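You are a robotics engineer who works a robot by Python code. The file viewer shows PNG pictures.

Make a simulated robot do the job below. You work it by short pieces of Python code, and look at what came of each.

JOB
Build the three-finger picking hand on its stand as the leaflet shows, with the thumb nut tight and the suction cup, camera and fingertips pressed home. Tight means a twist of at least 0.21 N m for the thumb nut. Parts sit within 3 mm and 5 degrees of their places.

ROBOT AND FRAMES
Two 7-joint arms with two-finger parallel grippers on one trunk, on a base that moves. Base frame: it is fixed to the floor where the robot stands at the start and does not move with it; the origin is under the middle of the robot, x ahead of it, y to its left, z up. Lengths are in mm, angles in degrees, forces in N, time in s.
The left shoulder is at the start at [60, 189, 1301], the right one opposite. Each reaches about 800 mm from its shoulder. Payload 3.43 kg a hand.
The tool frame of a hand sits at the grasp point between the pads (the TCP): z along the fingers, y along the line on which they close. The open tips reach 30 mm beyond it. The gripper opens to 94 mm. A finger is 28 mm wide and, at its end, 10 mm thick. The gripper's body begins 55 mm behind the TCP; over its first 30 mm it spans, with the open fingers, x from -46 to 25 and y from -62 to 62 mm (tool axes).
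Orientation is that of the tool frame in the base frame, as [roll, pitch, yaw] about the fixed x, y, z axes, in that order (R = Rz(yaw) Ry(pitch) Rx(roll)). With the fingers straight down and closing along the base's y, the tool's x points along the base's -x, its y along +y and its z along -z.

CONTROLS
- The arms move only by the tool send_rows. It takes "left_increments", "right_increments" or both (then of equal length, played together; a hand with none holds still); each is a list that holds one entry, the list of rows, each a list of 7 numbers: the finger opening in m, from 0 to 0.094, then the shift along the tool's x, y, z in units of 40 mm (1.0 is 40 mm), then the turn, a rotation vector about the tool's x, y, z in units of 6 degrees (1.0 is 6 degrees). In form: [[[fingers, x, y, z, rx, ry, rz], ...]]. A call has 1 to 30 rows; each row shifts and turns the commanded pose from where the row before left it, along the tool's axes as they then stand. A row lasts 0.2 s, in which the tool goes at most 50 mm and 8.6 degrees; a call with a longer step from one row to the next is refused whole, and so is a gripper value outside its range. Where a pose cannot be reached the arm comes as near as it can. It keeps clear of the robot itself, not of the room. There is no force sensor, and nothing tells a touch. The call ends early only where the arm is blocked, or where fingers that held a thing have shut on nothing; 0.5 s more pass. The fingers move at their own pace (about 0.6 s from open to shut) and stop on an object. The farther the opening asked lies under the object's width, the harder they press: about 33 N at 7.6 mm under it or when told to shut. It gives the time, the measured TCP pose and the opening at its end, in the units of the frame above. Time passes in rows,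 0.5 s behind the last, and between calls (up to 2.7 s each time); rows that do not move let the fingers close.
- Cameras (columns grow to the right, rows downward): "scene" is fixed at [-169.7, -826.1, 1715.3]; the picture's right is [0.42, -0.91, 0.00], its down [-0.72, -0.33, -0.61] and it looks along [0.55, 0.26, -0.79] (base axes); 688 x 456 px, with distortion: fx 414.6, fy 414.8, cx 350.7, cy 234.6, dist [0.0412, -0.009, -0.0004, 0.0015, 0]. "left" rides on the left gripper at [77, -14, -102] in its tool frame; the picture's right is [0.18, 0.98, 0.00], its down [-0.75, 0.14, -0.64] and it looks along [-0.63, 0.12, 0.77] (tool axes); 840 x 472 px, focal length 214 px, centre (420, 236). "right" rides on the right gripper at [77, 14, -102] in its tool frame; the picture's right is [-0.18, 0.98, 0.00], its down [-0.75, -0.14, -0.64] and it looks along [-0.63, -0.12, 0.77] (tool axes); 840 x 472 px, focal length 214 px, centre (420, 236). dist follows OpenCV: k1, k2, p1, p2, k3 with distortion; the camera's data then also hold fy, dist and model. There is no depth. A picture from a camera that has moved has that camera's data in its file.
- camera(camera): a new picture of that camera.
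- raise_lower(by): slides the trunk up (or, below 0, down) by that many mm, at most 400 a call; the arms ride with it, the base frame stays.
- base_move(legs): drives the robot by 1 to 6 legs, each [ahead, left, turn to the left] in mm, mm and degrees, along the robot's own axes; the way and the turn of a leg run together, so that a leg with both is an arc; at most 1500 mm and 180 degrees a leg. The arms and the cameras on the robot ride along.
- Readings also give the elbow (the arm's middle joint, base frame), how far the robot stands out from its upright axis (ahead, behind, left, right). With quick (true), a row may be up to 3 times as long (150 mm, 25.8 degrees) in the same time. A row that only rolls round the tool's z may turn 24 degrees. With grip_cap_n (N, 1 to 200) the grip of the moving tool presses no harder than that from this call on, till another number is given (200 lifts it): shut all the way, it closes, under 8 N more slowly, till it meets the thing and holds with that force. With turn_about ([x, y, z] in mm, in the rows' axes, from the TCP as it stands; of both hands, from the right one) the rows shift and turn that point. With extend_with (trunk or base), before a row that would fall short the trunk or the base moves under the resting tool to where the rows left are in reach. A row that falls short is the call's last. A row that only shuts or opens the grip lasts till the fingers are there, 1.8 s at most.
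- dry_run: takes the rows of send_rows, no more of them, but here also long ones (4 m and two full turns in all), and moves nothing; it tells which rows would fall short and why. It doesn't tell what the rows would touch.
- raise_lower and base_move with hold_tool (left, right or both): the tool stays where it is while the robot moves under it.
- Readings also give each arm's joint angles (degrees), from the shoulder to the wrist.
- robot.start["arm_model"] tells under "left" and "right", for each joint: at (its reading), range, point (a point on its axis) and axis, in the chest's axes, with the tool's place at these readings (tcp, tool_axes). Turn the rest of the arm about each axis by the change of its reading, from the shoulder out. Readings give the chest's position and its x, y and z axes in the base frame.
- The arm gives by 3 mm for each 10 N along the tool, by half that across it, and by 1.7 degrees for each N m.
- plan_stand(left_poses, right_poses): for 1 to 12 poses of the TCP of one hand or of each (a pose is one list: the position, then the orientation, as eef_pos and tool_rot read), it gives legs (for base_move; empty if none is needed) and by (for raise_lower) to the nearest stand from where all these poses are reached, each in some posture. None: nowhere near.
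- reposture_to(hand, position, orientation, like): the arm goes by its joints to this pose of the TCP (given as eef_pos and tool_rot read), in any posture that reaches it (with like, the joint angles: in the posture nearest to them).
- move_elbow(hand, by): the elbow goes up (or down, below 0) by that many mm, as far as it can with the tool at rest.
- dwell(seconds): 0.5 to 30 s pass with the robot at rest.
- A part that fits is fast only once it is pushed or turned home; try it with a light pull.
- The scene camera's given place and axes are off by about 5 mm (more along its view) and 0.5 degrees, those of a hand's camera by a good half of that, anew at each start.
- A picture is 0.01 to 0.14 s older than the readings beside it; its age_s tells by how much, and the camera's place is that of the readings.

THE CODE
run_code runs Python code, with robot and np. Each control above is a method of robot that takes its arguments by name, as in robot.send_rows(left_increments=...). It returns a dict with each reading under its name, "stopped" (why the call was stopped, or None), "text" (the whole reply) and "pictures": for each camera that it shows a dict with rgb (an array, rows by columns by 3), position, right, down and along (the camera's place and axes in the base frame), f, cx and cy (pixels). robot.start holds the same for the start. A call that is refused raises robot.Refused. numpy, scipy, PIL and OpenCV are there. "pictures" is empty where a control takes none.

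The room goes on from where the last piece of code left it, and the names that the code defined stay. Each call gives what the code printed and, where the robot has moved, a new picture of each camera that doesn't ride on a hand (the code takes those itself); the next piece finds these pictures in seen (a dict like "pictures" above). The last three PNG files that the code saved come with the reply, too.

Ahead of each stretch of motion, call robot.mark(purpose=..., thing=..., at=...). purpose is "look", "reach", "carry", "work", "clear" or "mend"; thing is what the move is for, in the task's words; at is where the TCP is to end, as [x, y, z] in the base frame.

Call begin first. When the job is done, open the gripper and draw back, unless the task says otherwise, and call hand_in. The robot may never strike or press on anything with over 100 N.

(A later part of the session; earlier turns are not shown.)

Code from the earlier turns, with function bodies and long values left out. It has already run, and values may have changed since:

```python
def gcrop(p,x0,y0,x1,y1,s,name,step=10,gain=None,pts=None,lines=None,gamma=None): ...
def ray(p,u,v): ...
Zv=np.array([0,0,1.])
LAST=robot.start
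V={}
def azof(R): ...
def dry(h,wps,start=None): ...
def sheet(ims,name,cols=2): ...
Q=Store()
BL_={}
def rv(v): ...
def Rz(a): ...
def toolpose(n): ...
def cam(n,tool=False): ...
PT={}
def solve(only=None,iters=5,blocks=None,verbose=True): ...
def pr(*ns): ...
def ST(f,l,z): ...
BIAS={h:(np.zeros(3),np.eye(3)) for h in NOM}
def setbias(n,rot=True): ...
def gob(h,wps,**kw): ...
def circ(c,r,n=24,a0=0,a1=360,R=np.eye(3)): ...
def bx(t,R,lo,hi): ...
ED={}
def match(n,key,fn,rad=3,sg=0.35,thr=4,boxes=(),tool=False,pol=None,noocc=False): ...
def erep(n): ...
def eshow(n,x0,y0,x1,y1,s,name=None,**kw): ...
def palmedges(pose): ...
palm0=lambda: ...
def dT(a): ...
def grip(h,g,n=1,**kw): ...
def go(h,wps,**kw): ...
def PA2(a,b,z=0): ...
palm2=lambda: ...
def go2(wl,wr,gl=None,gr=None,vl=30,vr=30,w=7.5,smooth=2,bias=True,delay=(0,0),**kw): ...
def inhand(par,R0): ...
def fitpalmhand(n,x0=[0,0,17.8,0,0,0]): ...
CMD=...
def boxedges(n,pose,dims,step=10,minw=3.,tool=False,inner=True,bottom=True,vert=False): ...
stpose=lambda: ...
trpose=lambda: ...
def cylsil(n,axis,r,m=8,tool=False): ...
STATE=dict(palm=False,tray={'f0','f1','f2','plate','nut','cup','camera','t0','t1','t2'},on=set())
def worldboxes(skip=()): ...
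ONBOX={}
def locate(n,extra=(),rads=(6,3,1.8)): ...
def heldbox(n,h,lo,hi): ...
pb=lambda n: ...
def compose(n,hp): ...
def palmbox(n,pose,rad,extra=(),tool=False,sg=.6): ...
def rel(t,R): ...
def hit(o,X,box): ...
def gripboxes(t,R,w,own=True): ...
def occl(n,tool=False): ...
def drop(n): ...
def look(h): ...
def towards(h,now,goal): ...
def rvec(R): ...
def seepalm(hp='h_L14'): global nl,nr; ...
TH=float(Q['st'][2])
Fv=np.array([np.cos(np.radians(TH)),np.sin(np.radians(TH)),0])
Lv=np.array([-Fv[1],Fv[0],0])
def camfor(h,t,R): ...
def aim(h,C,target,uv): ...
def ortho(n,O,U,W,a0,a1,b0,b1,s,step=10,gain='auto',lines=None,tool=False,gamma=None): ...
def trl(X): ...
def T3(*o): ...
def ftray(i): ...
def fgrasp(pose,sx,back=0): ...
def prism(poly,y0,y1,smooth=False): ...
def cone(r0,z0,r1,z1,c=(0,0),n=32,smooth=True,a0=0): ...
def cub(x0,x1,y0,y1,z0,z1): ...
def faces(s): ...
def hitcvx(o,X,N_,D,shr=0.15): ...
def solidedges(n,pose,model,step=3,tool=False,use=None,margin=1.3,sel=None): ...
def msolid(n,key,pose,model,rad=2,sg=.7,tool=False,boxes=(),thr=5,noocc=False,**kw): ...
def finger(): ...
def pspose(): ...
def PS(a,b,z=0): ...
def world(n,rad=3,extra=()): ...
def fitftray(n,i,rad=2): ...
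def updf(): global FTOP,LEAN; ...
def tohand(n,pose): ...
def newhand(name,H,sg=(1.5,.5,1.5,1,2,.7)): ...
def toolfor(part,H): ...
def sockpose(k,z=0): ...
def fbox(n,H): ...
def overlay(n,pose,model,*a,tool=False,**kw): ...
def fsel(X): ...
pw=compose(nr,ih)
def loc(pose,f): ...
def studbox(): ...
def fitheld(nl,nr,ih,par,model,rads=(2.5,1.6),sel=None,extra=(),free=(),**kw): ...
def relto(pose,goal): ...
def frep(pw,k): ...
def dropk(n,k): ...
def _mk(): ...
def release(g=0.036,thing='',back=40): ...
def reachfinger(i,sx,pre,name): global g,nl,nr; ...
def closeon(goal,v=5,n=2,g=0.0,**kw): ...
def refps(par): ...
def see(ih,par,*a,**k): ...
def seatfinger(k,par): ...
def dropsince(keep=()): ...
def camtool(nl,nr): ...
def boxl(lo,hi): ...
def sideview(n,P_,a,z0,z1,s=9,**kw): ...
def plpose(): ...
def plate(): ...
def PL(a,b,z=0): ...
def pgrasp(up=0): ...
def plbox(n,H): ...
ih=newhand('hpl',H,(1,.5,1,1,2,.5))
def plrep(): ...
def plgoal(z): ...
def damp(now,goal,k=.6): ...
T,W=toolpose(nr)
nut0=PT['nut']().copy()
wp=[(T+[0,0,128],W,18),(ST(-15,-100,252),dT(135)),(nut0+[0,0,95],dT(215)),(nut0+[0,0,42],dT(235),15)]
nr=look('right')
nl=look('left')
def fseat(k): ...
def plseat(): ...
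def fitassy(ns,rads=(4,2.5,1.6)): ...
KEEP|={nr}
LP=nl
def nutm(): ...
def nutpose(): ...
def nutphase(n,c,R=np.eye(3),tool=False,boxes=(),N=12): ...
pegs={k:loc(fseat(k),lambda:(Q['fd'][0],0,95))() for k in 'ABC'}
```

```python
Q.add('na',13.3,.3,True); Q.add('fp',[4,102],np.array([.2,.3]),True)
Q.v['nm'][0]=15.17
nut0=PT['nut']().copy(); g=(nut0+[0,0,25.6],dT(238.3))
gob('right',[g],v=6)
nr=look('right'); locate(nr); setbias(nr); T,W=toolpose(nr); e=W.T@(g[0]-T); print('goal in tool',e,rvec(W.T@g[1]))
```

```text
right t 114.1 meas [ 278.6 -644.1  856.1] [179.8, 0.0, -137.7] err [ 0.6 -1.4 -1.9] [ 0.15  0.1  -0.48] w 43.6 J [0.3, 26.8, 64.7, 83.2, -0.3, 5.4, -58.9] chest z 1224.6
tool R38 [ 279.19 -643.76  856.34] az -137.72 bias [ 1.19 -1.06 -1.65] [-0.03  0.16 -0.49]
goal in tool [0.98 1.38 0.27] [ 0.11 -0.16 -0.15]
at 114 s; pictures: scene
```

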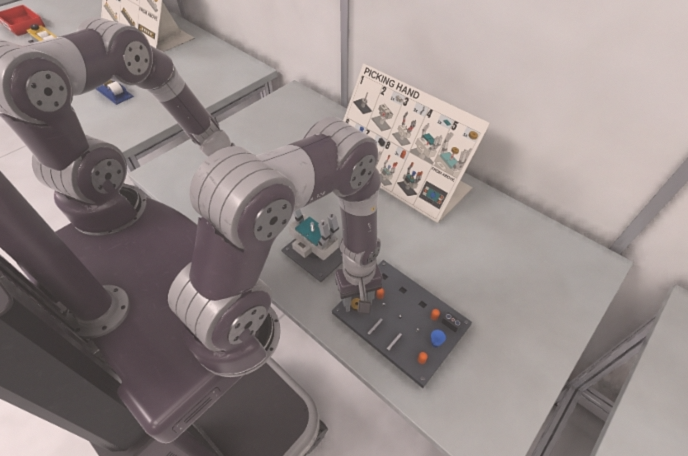

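```python
BIAS['right']=(np.array([.6,-.9,-1.7]),BIAS['right'][1])
b,B=BIAS['right']; go('right',[(g[0]-b,B.T@g[1])],g=0.0,smooth=1); grip('right',0.0,1) if LAST['right_gripper_width']>30.5 else None
assert 27<LAST['right_gripper_width']<31
robot.mark(purpose='carry',thing='thumb nut',at=ST(0,0,165).tolist())
go('right',[(CMD['right'][0]+[0,0,22],None)],v=7)
STATE['tray'].discard('nut')
H=(g[1].T@(nutpose()[0]-g[0]),g[1].T@nutpose()[1])
def nbox(n,H):
    T,W=toolpose(n); return [bx(T+W@H[0],W@H[1],[-16.5,-16.5,-16],[16.5,16.5,2])]
ih=newhand('hn',H,(1,.3,1,.7,1.5,1))
nr=look('right'); nl=look('left'); locate(nr,nbox(nr,H)); locate(nl,nbox(nr,H)); fitheld(nl,nr,ih,'hn',nutm,use=[0,1],step=2,margin=.8); pr('hn'); print(H[0]); setbias(nr); erep(nr); erep(nl)
sheet([eshow(nr,370,160,470,260,8),eshow(nl,110,20,210,110,8)],'a.png')
```

```text
right t 114.9 meas [ 278.4 -643.1  856.5] [179.9, 0.1, -137.4] err [ 1.5 -0.6 -1.3] [ 0.11  0.15 -0.32] w 29.0 J [0.5, 26.7, 64.8, 83.6, 1.6, 4.8, -61.3] chest z 1224.6
right t 116.2 meas [ 276.1 -645.2  877.8] [179.9, 0.1, -137.4] err [-0.8 -2.7 -2. ] [ 0.11  0.15 -0.32] w 29.0 J [0.5, 22.2, 64.0, 87.3, 1.2, 6.4, -60.9] chest z 1224.6
hn [0.48, 0.06, 26.15, 1.09, -0.87, 1.28] +- [0.16, 0.08, 0.3, 0.47, 0.48, 0.58]
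[ 0.   0.  25.6]
tool R39 [ 276.39 -643.65  877.81] az -137.46 bias [-0.55 -1.16 -1.97] [ 0.13  0.07 -0.38]
R39 {'tray': (24, 0.19), 'held': (157, 0.38)}
L44 {'stand': (54, 0.2), 'tray': (12, 0.32), 'pbox': (46, 0.45), 'lbox': (24, 0.28), 'palm': (14, 0.16), 'held': (71, 0.54)}
at 116 s; pictures: scene, a.png
```

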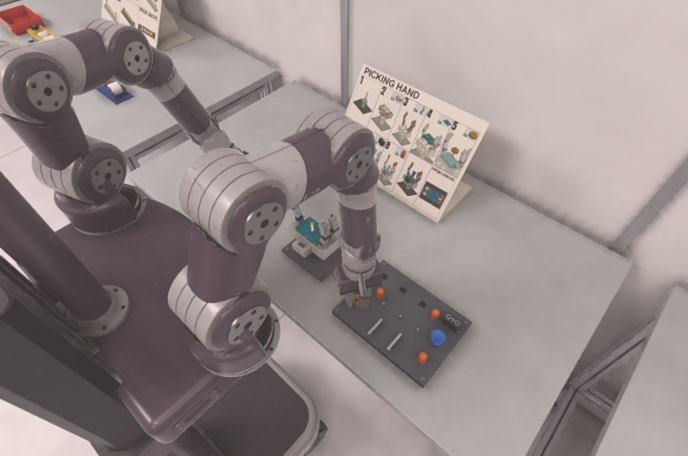

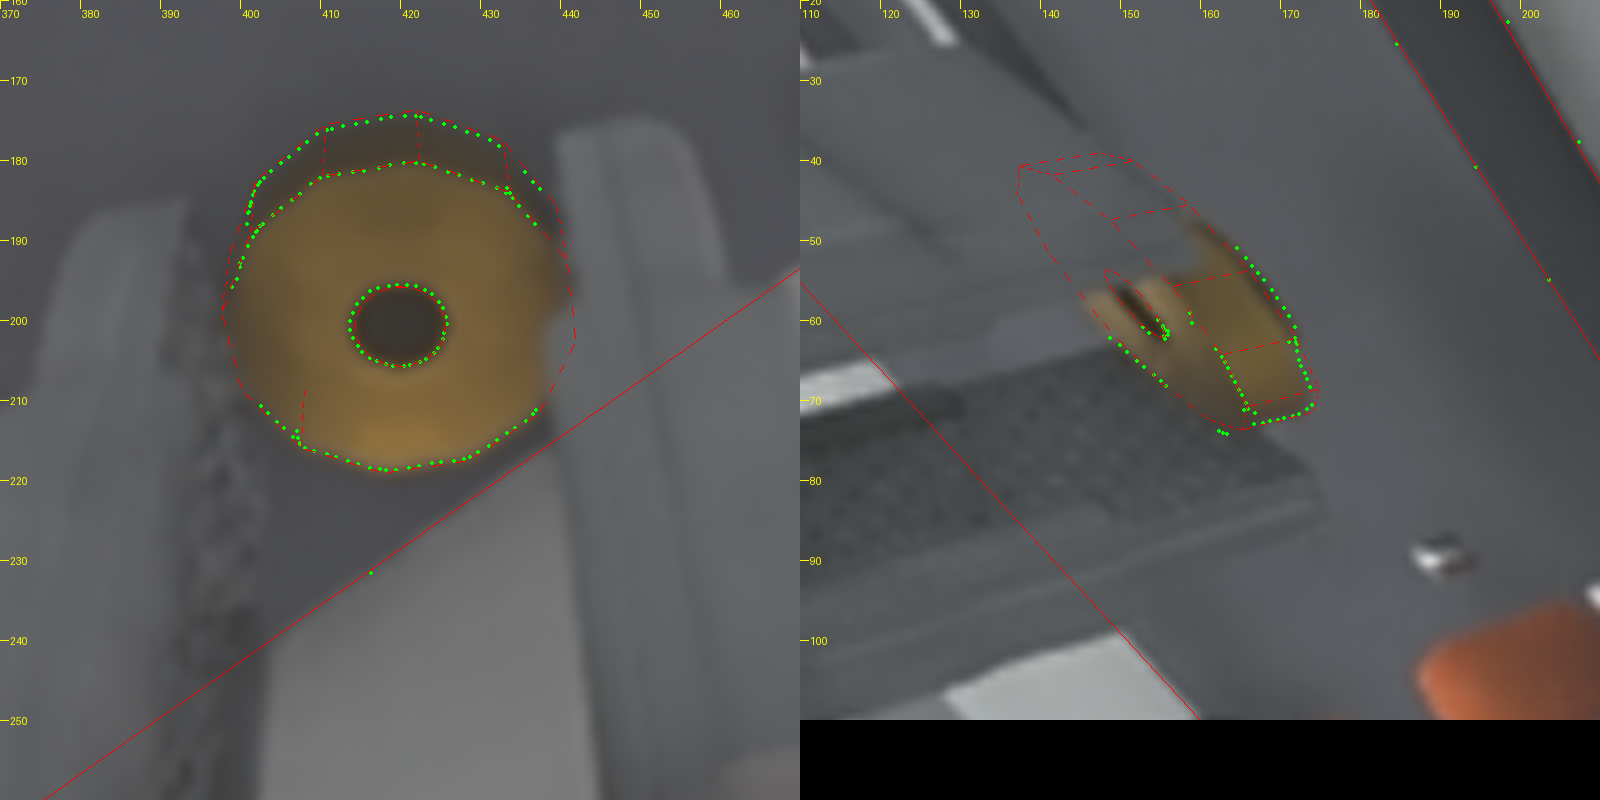

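```python
H=(ih()[0].copy(),H[1])
BIAS['right']=(np.array([.1,-.5,-1.3]),rv([0,.05,-.3]))
wp=[(ST(-10,-110,246),dT(320)),(ST(0,0,252),dT(358)),(ST(0,0,26.1+151),dT(372),15)]
dry('right',[w[:2] for w in wp])
gob('right',wp,v=23)
see(ih,'hn',nutm,nbox,use=[0,1],step=2,margin=.8)
SX,SY=-0.1,-0.1
def nrep():
    t,R=rel(*pw()); print('nut top',t,'bottom',t-R[:,2]*14,'tilt',np.degrees(R[:2,2]),'az',(azof(toolpose(nr)[1])-TH)%360)
nrep(); erep(nr); erep(nl); print([l for l in LAST['text'].split('\n') if 'allow' in l])
sheet([eshow(nr,300,60,540,280,4),eshow(nl,180,130,280,230,8),sideview(nl,ST(0,0,0),22,110,160,14)],'a.png')
```

```text
every row is in reach
right t 121.2 meas [ 379.8 -473.2  978.1] [-179.9, 0.1, -3.8] err [ 0.1 -1.8 -1.5] [ 0.11  0.14 -0.23] w 29.0 J [-29.5, 21.8, 46.3, 81.4, 0.2, 30.4, -163.2] chest z 1222.7
tool R40 [ 379.92 -472.32  978.66] az -4.06 bias [ 0.18 -0.94 -0.95] [ 0.09  0.17 -0.49]
hn [0.56, -0.0, 26.14, 0.96, -0.4, 1.42] +- [0.05, 0.05, 0.08, 0.4, 0.37, 0.43]
held rms [(17, 0.74), (165, 0.53)]
ps [-0.26, -0.8, 94.79, 0.05, -0.03, -0.63] +- [0.13, 0.19, 0.19, 0.09, 0.09, 0.1]
nut top [  0.95  -0.64 151.01] bottom [  0.73  -0.41 137.02] tilt [ 0.88 -0.93] az 11.772130174548707
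R40 {'stand': (25, 0.37), 'tray': (35, 0.65), 'pbox': (33, 0.35), 'held': (165, 0.52)}
L45 {'stand': (54, 0.16), 'tray': (15, 0.24), 'pbox': (46, 0.46), 'lbox': (21, 0.44), 'palm': (14, 0.25), 'held': (17, 0.69)}
["right joints allow a turn about the tool's z of: [330.0, 0.0]"]
at 121 s; pictures: scene, a.png
```

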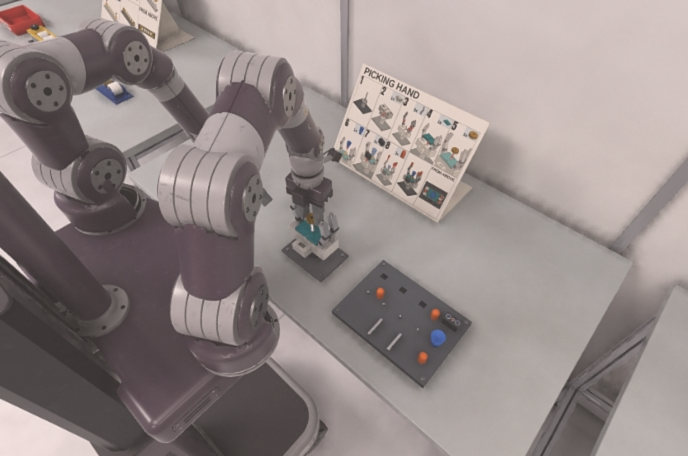

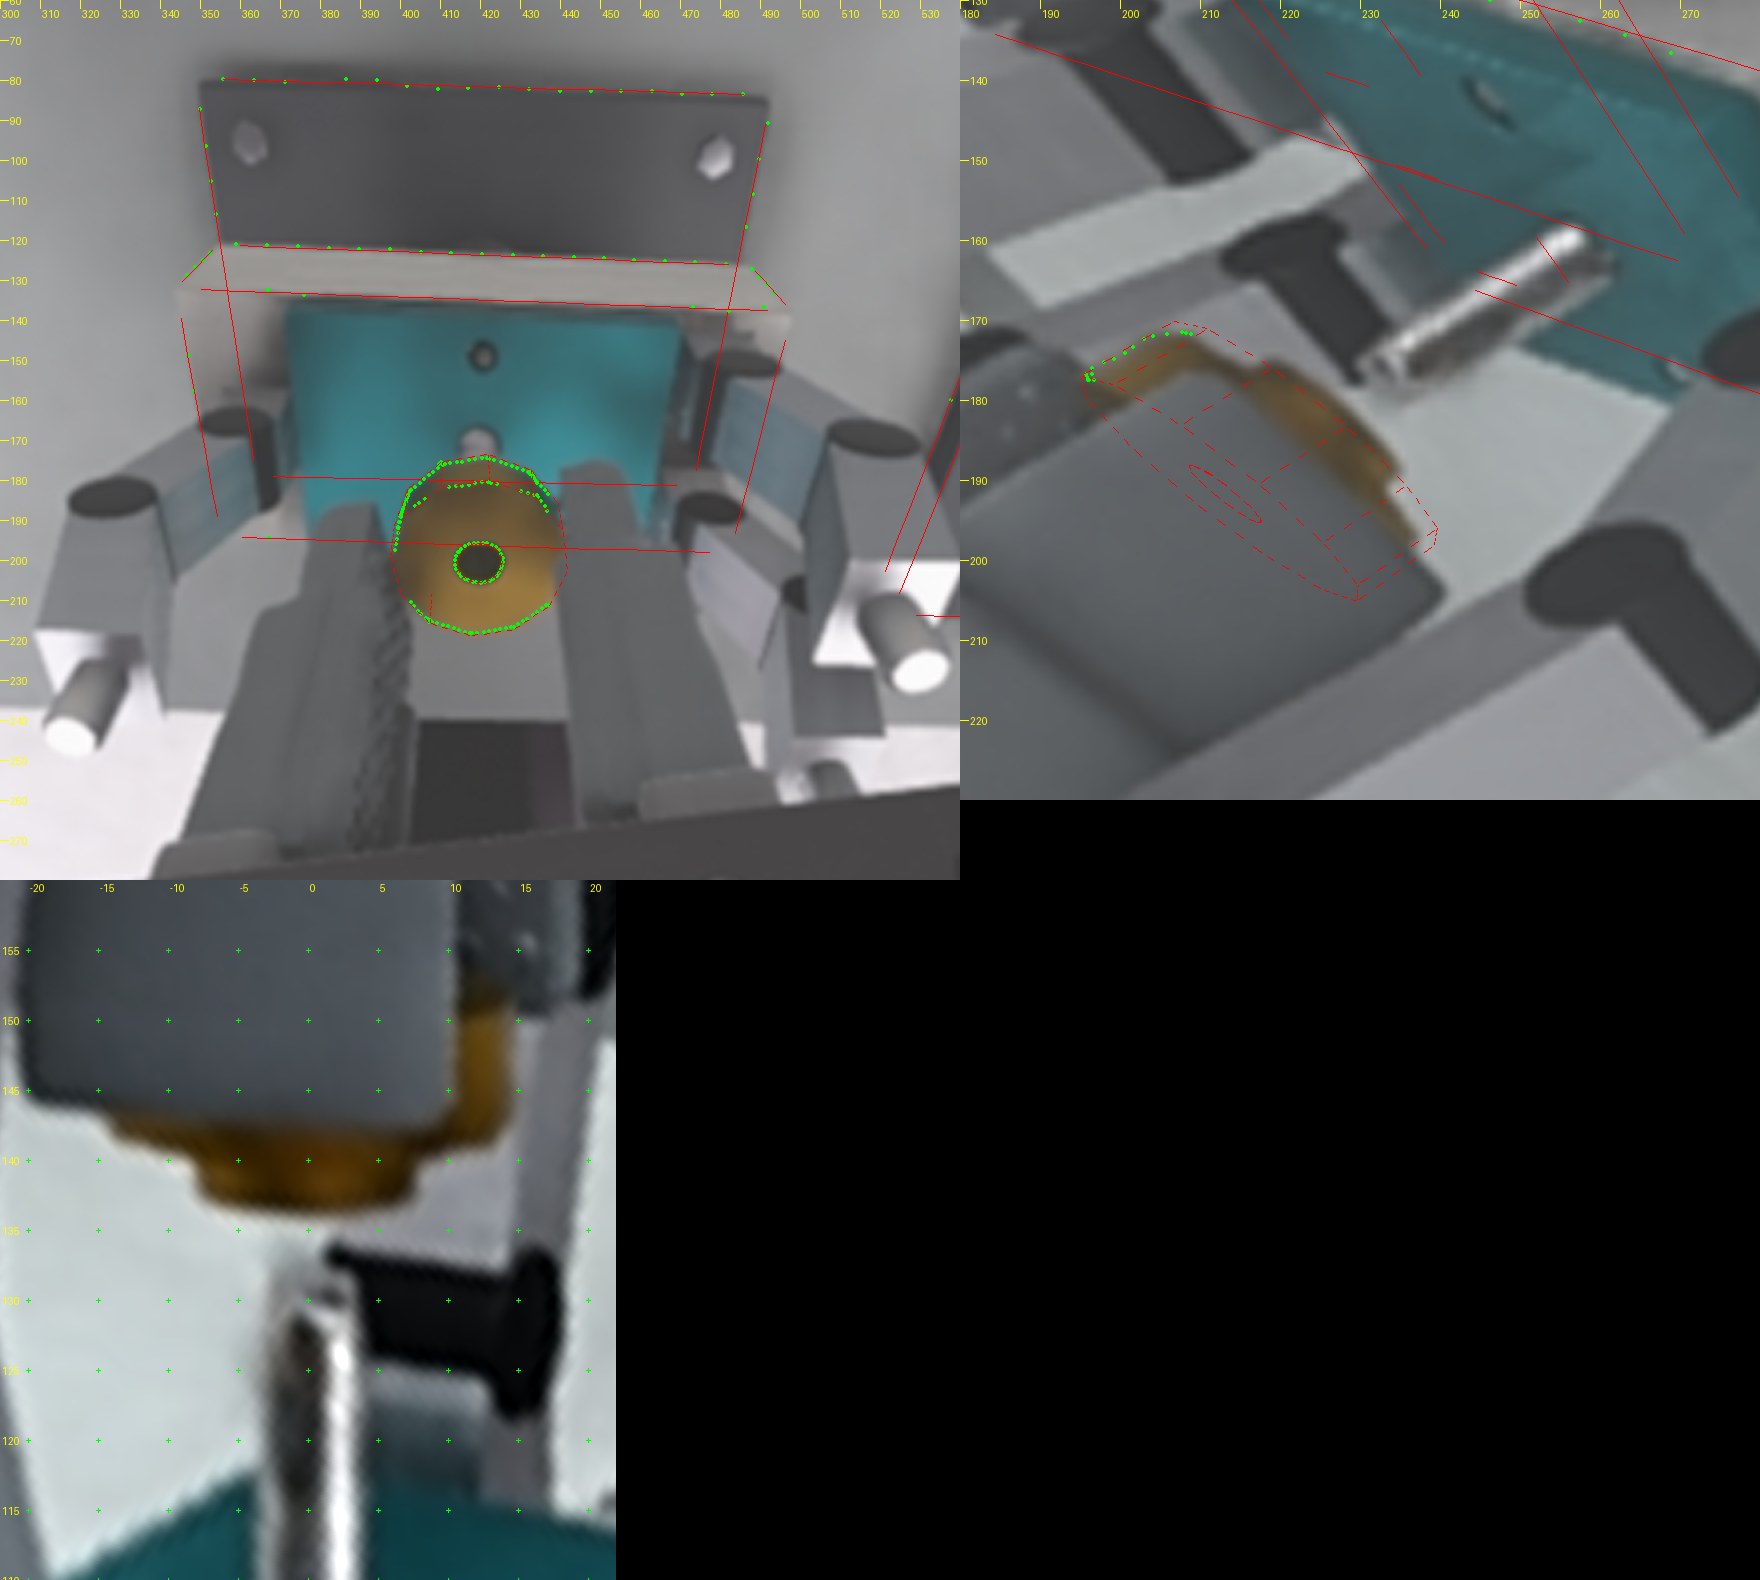

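```python
Q.v['nm'][3]=8; Q.m['nm'][3]=8; Q.s['hn'][3]=.25
def assyedges(n,rad,extra=()):
    for k in 'ABC': msolid(n,'fs'+k,fseat(k),finger,rad,sg=1.,boxes=worldboxes([k,'palm'])+list(extra),sel=lambda X:fsel(X)&(X[:,2]>9),step=4)
def fitassy(ns,extra,rads=(2.5,1.6),par=()):
    for rad in rads:
        for n in ns: assyedges(n,rad,extra)
        solve(only=['fsA','fsB','fsC','ps']+['v_'+n for n in ns]+list(par),iters=2,verbose=False,blocks=lambda k:k[1] in ns)
    pr('fsA','fsB','fsC','ps')
dropk(nr,'tray')
fitheld(nl,nr,ih,'hn',nutm,step=2,margin=.8,free=['nm']); fitassy([nl,nr],nbox(nr,ih()),par=['hn']); pr('hn','nm'); nrep(); erep(nr); setbias(nr)
def ngoal(z,k=.7):
    t,R=pw(); b=t-R[:,2]*10; e=ST(SX,SY,0)-b; e[2]=0
    return CMD['right'][0]+k*e+Zv*(Q['zt']+z-t[2]),None
go('right',[ngoal(146.3)],v=2.5)
def seen_():
    see(ih,'hn',nutm,nbox,step=2,margin=.8); dropk(nr,'tray')
    for rad in (2,1.6):
        for n in (nl,nr): assyedges(n,rad,nbox(nr,ih()))
        solve(only=['hn','v_'+nl,'v_'+nr],iters=2,verbose=False)
    setbias(nr); nrep()
seen_()
sheet([eshow(nr,300,60,540,280,4),sideview(nl,ST(0,0,0),22,110,160,14)],'a.png')
```

```text
fsA [-0.09, 0.02, -0.16, -0.04, 0.97, -0.17] +- [0.21, 0.16, 0.22, 0.23, 0.23, 0.46]
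fsB [-0.02, -0.1, 0.07, -0.58, 0.92, -0.19] +- [0.3, 0.18, 0.16, 0.28, 0.6, 0.43]
fsC [0.4, -0.35, -0.04, -0.02, -0.6, -0.33] +- [0.2, 0.18, 0.15, 0.18, 0.19, 0.37]
ps [-0.23, -0.41, 94.96, 0.06, -0.0, -0.6] +- [0.13, 0.19, 0.2, 0.08, 0.09, 0.1]
hn [0.73, -0.11, 26.16, 0.03, 0.38, 1.02] +- [0.14, 0.07, 0.26, 0.24, 0.51, 0.6]
nm [14.98, 9.51, 4.07, 7.28, 13.43] +- [0.05, 0.16, 0.06, 0.32, 0.24]
nut top [  0.9   -0.11 151.14] bottom [  0.96  -0.08 137.14] tilt [-0.22 -0.1 ] az 11.954201456297318
R40 {'stand': (25, 0.34), 'pbox': (33, 0.29), 'held': (158, 0.38), 'fsA': (133, 0.58), 'fsB': (10, 0.38), 'fsC': (177, 0.45)}
tool R40 [ 380.02 -472.31  978.51] az -3.92 bias [ 0.28 -0.93 -1.09] [ 0.04  0.2  -0.35]
right t 122.1 meas [ 380.4 -471.3  973.9] [-179.9, 0.1, -3.9] err [ 1.4 -0.1 -0.9] [ 0.11  0.14 -0.33] w 29.0 J [-29.6, 22.6, 46.5, 81.0, 0.2, 30.0, -163.2] chest z 1222.7
tool R41 [ 380.65 -472.35  973.73] az -4.13 bias [ 1.62 -1.16 -1.03] [ 0.13  0.3  -0.56]
hn [0.67, -0.1, 26.19, 0.32, -0.25, 1.52] +- [0.04, 0.04, 0.06, 0.22, 0.29, 0.39]
held rms [(33, 0.47), (159, 0.36)]
ps [-0.28, -0.77, 94.86, 0.01, -0.06, -0.65] +- [0.13, 0.19, 0.19, 0.09, 0.09, 0.1]
tool R41 [ 380.38 -472.39  973.83] az -4.0 bias [ 1.34 -1.2  -0.94] [ 0.11  0.22 -0.43]
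nut top [  1.21  -0.07 146.41] bottom [  1.11   0.01 132.41] tilt [ 0.43 -0.34] az 11.875052343711067
at 122 s; pictures: scene, a.png
```

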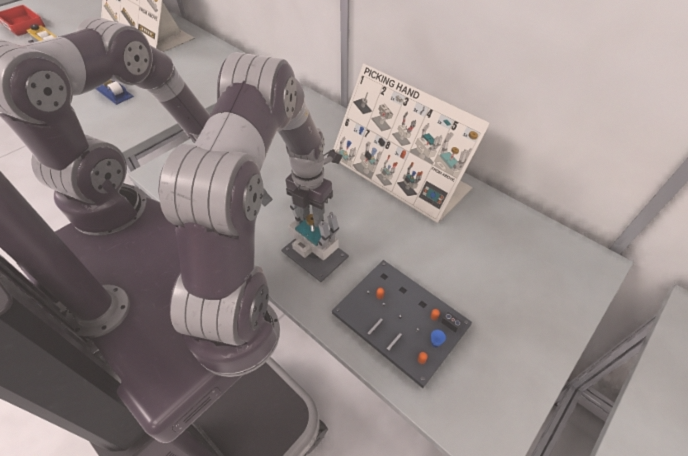

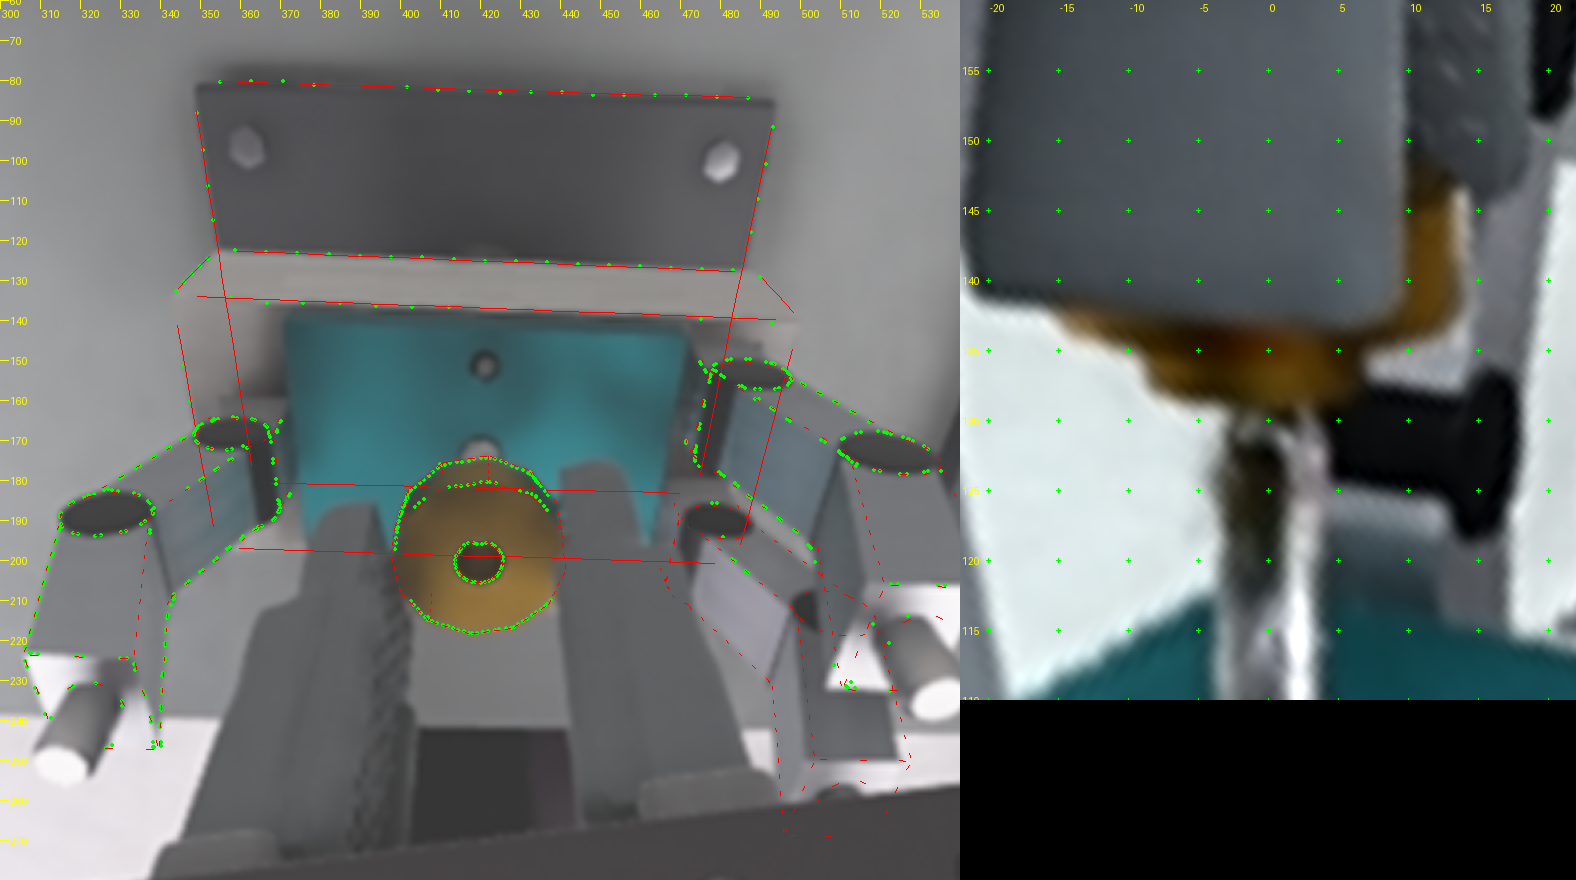

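```python
go('right',[ngoal(145.3,.75)],v=2.5,smooth=1)
seen_()
t,R=rel(*pw())
if np.hypot(t[0]-SX,t[1]-SY)<.65:
    go('right',[ngoal(141.8,.5)],v=1.8,smooth=1); seen_()
sheet([eshow(nr,300,60,540,280,4),sideview(nl,ST(0,0,0),22,110,160,14)],'a.png')
```

```text
right t 122.5 meas [ 379.3 -471.5  971.2] [-180.0, 0.1, -3.9] err [ 1.2 -0.5 -2.5] [ 0.01  0.15 -0.33] w 29.0 J [-29.7, 22.5, 46.6, 81.1, 0.1, 29.8, -163.1] chest z 1222.7
tool R42 [ 378.31 -473.07  971.46] az -4.69 bias [ 0.18 -2.08 -2.19] [ 0.36 -0.05 -1.12]
hn [0.66, -0.1, 26.23, 0.28, -0.24, 1.47] +- [0.04, 0.03, 0.05, 0.21, 0.26, 0.34]
held rms [(31, 0.52), (160, 0.35)]
ps [-0.45, -0.94, 95.02, -0.05, -0.03, -0.84] +- [0.13, 0.19, 0.19, 0.09, 0.09, 0.1]
tool R42 [ 378.36 -472.4   971.92] az -4.27 bias [ 0.23 -1.4  -1.73] [ 0.2  -0.12 -0.69]
nut top [ -0.64  -0.57 144.44] bottom [ -0.69  -0.46 130.44] tilt [ 0.19 -0.46] az 11.604693891734687
at 123 s; pictures: scene, a.png
```

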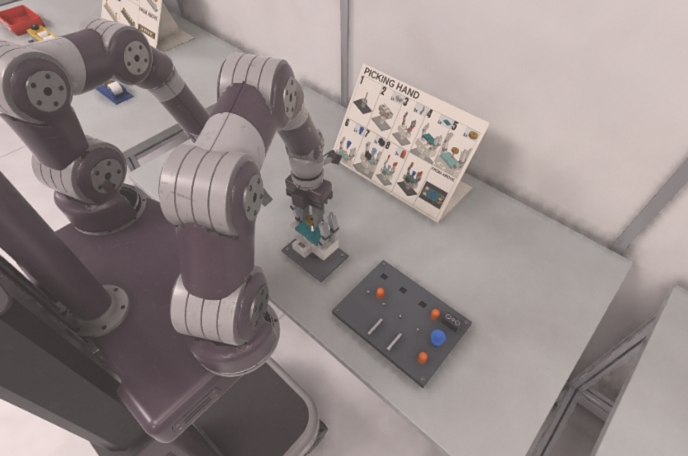

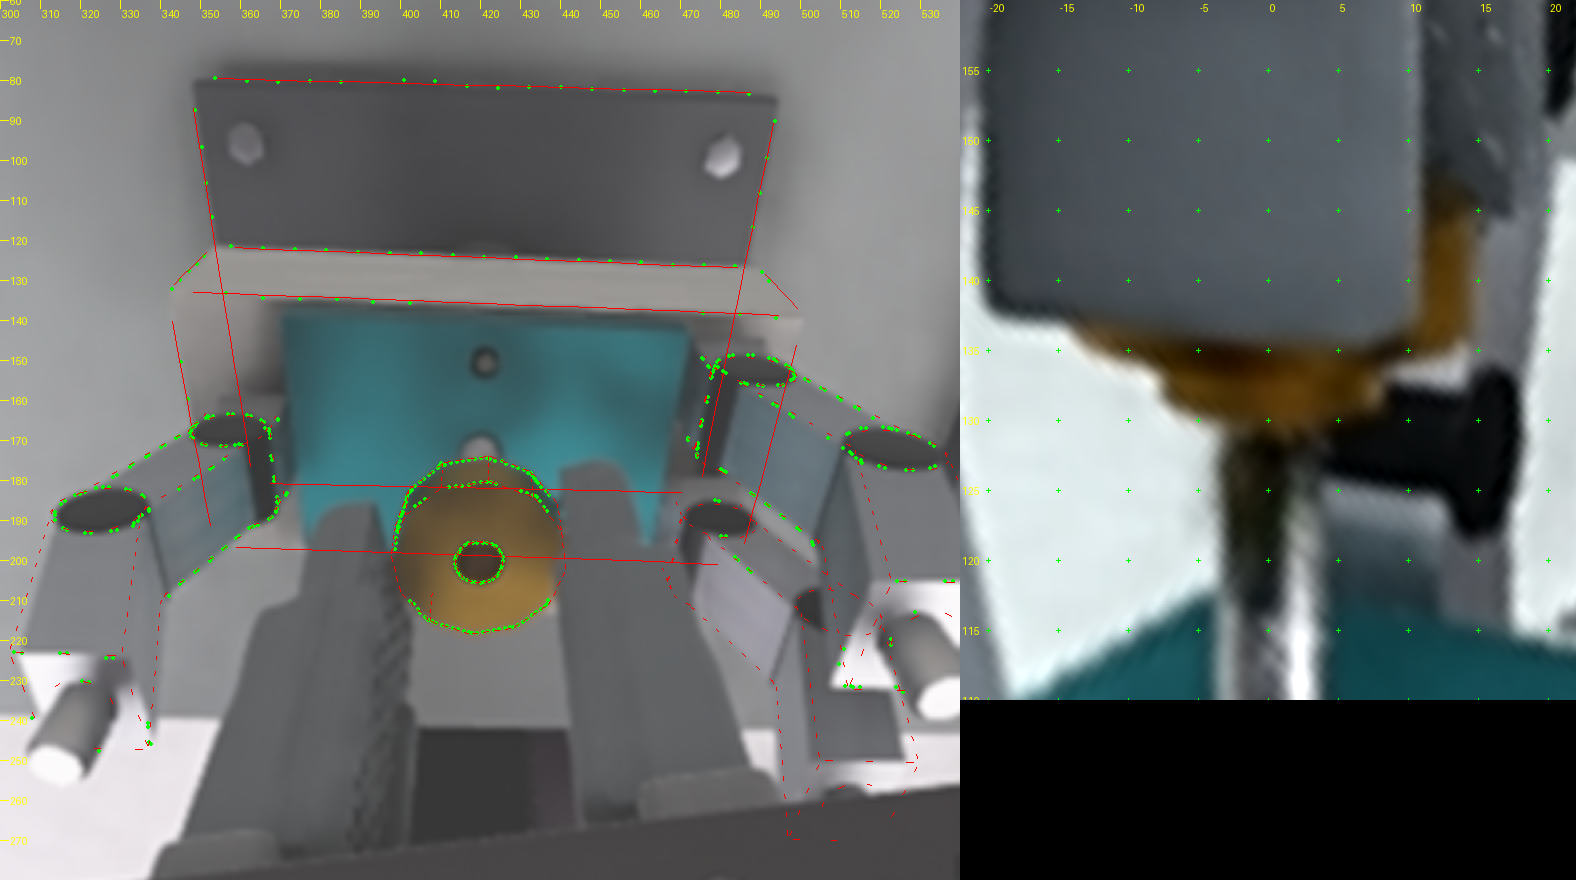

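```python
Q.v['ps'][:]=[-0.3,-0.4,95.0,0.05,0,-0.56]
def seen_(held=True):
    global nl,nr,pw
    nr=look('right'); nl=look('left'); X=nbox(nr,ih())
    locate(nl,X)
    for rad in (5,3,1.8):
        world(nr,rad,X); dropk(nr,'tray'); assyedges(nr,min(rad,3.5),X); solve(only=['v_'+nr],iters=2,verbose=False)
    assyedges(nl,1.8,X); solve(only=['v_'+nl],iters=2,verbose=False)
    if held:
        for k in [k for k in BL_ if k[2]=='held' and k[1] in HV]: dropk(k[1],'held')
        HV.extend([nl,nr]); Q.m['hn'][:]=Q.v['hn']; Q.s['hn'][:]=[.3,.1,.5,.3,.7,2]
        fitheld(nl,nr,ih,'hn',nutm,step=2,margin=.8); pr('hn')
    pw=compose(nr,ih); setbias(nr); nrep()
HV=['R39','R40','R41','R42','L44','L45','L46','L47']
go('right',[ngoal(141.5,.5)],v=1.6,smooth=1); seen_()
sheet([eshow(nr,300,60,540,280,4),sideview(nl,ST(0,0,0),22,110,160,14)],'a.png')
```

```text
right t 123.3 meas [ 380.  -472.4  969.7] [-180.0, 0.1, -3.9] err [ 1.5 -1.5 -1. ] [ 0.01  0.15 -0.33] w 29.0 J [-29.7, 23.0, 46.7, 80.8, 0.2, 29.4, -163.1] chest z 1222.7
hn [0.37, -0.16, 26.92, 0.25, -0.13, 1.83] +- [0.08, 0.06, 0.15, 0.28, 0.45, 0.67]
tool R43 [ 379.99 -472.49  970.72] az -4.12 bias [ 1.53 -1.6   0.01] [ 0.33  0.34 -0.54]
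nut top [  0.47  -0.2  142.59] bottom [  0.34  -0.09 128.59] tilt [ 0.54 -0.46] az 11.756127050511171
at 123 s; pictures: scene, a.png
```

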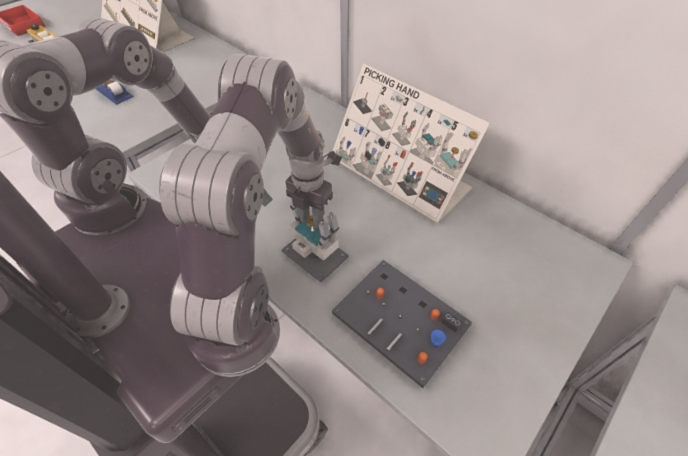

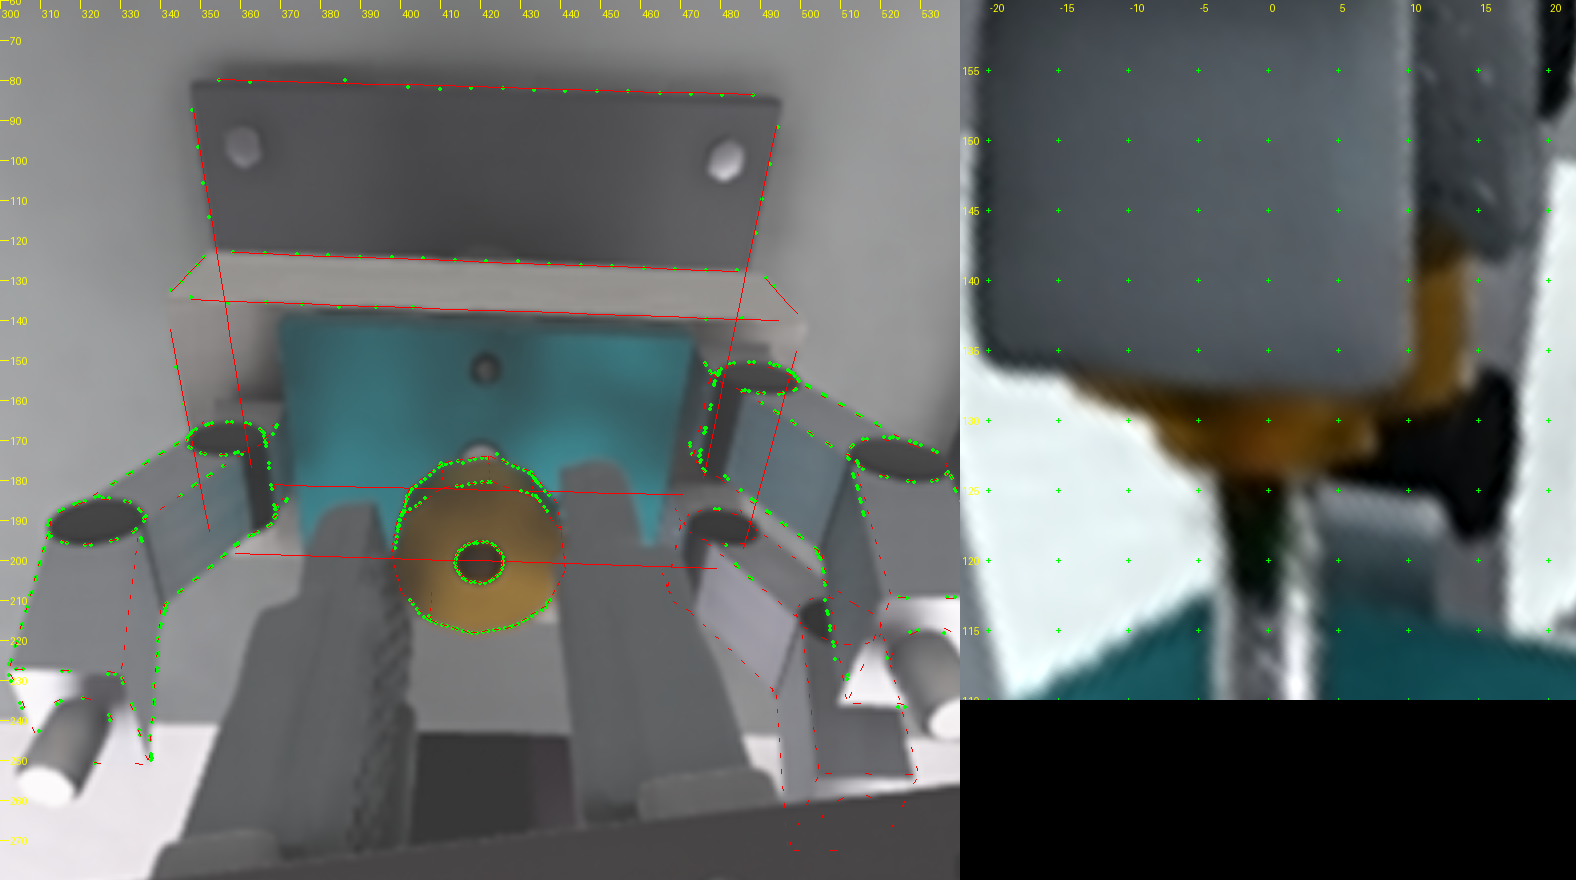

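```python
MB=np.array([.3,-.9,-1.3]); MR=rv([.1,.1,-.4])
def initcmd(n):
    c,C=V[n]['cmd']; t,R=V[n]['T']; Q.v['v_'+n][:3]=.7*(c+MB-t); Q.v['v_'+n][3:]=0
def locr(n,X,tray=False):
    for rad in (4,4,3,3,2,1.6):
        world(n,rad,X)
        if not tray: dropk(n,'tray')
        assyedges(n,rad,X); solve(only=['v_'+n],iters=2,verbose=False)
pr('v_'+nr); erep(nr); initcmd(nr); pr('v_'+nr)
Q.v['hn'][:]=[.66,-.1,26.2,.2,-.2,1.4]; Q.m['hn'][:]=Q.v['hn']; dropk(nr,'held'); dropk(nl,'held')
locr(nr,nbox(nr,ih())); pr('v_'+nr); erep(nr); nrep()
fitheld(nl,nr,ih,'hn',nutm,step=2,margin=.8); pr('hn'); nrep(); setbias(nr)
sheet([eshow(nr,300,60,540,280,4),eshow(nl,180,130,280,230,8)],'a.png')
```

```text
v_R43 [0.84, -0.99, 1.63, 0.25, 0.16, -0.1] +- [0.06, 0.06, 0.1, 0.06, 0.04, 0.05]
R43 {'stand': (23, 0.4), 'pbox': (35, 0.28), 'fsA': (171, 0.74), 'fsB': (7, 0.32), 'fsC': (181, 0.47), 'held': (160, 0.37)}
v_R43 [-0.36, -0.09, 0.22, 0.0, 0.0, 0.0] +- [0.06, 0.06, 0.1, 0.06, 0.04, 0.05]
v_R43 [0.92, -1.31, 2.08, 0.34, 0.19, -0.2] +- [0.06, 0.06, 0.1, 0.05, 0.04, 0.05]
R43 {'stand': (23, 0.45), 'pbox': (35, 0.28), 'fsA': (172, 0.6), 'fsB': (7, 0.36), 'fsC': (181, 0.46)}
nut top [  0.91  -0.45 143.77] bottom [  0.75  -0.33 129.77] tilt [ 0.65 -0.49] az 11.657338973085604
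hn [0.28, -0.16, 27.08, 0.25, 0.18, 2.47] +- [0.08, 0.06, 0.15, 0.28, 0.46, 0.73]
nut top [  0.51  -0.44 142.76] bottom [  0.44  -0.29 128.76] tilt [ 0.29 -0.61] az 11.659683073374806
tool R43 [ 380.07 -472.79  971.04] az -4.21 bias [ 1.61 -1.9   0.33] [ 0.43  0.36 -0.64]
at 123 s; pictures: a.png
```

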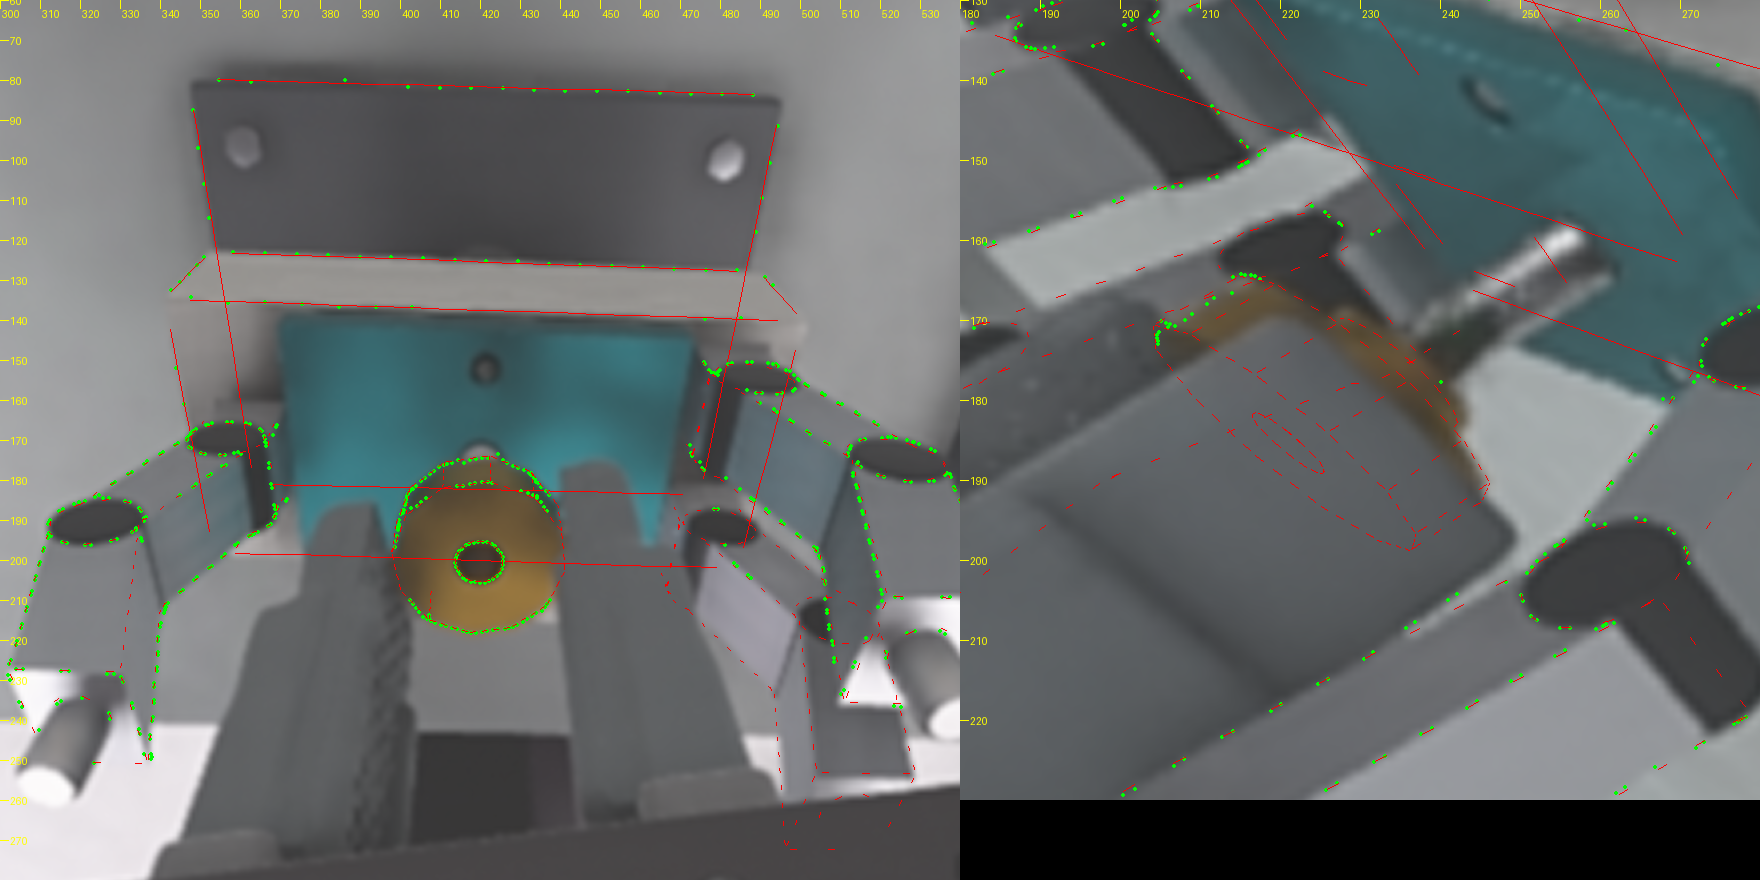

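```python
def seen_(held=True):
    global nl,nr,pw
    nr=look('right'); nl=look('left'); initcmd(nr); X=nbox(nr,ih())
    locate(nl,X); assyedges(nl,1.8,X); solve(only=['v_'+nl],iters=2,verbose=False); locr(nr,X)
    pw=compose(nr,ih); setbias(nr); nrep()
Q.v['hn'][:]=[.66,-.1,26.2,.2,-.2,1.4]
o_r,o_l=nr,nl
seen_()
print(np.abs(V[nr]['rgb']-V[o_r]['rgb']).mean(),np.abs(V[nl]['rgb']-V[o_l]['rgb']).mean(),V[nr]['position'],V[o_r]['position'],V[nr]['age_s'])
for n in ('R40','R41','R42','R43',nr):
    locr(n,nbox(n,ih())); print(n,toolpose(n)[0],V[n]['T'][0],V[n]['cmd'][0])
sheet([sideview(n,ST(0,0,0),22,110,160,8) for n in ('L45','L46','L47',o_l,nl)]+[gcrop(V[n],295,150,355,270,5.86,None) for n in ('R40','R41','R42','R43',nr)],'a.png',5)
```

```text
tool R44 [ 380.07 -472.81  971.17] az -4.21 bias [ 1.61 -1.92  0.46] [ 0.43  0.36 -0.64]
nut top [  0.91  -0.45 143.76] bottom [  0.75  -0.33 129.76] tilt [ 0.65 -0.49] az 11.657266030718562
1.6304209 2.2899477 [ 455.6 -491.5 1070.9] [ 455.6 -491.5 1070.9] 0.035
R40 [ 380.4  -473.58  980.36] [ 380.5  -471.04  977.78] [ 379.74 -471.38  979.61]
R41 [ 380.88 -473.16  975.46] [ 380.22 -472.38  973.16] [ 379.04 -471.19  974.77]
R42 [ 379.82 -472.88  974.41] [ 378.43 -472.77  970.21] [ 378.13 -471.    973.65]
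R43 [ 379.95 -472.69  970.67] [ 379.28 -471.66  969.09] [ 378.46 -470.89  970.71]
R44 [ 380.06 -472.82  971.15] [ 379.28 -471.66  969.09] [ 378.46 -470.89  970.71]
at 123 s; pictures: a.png
```

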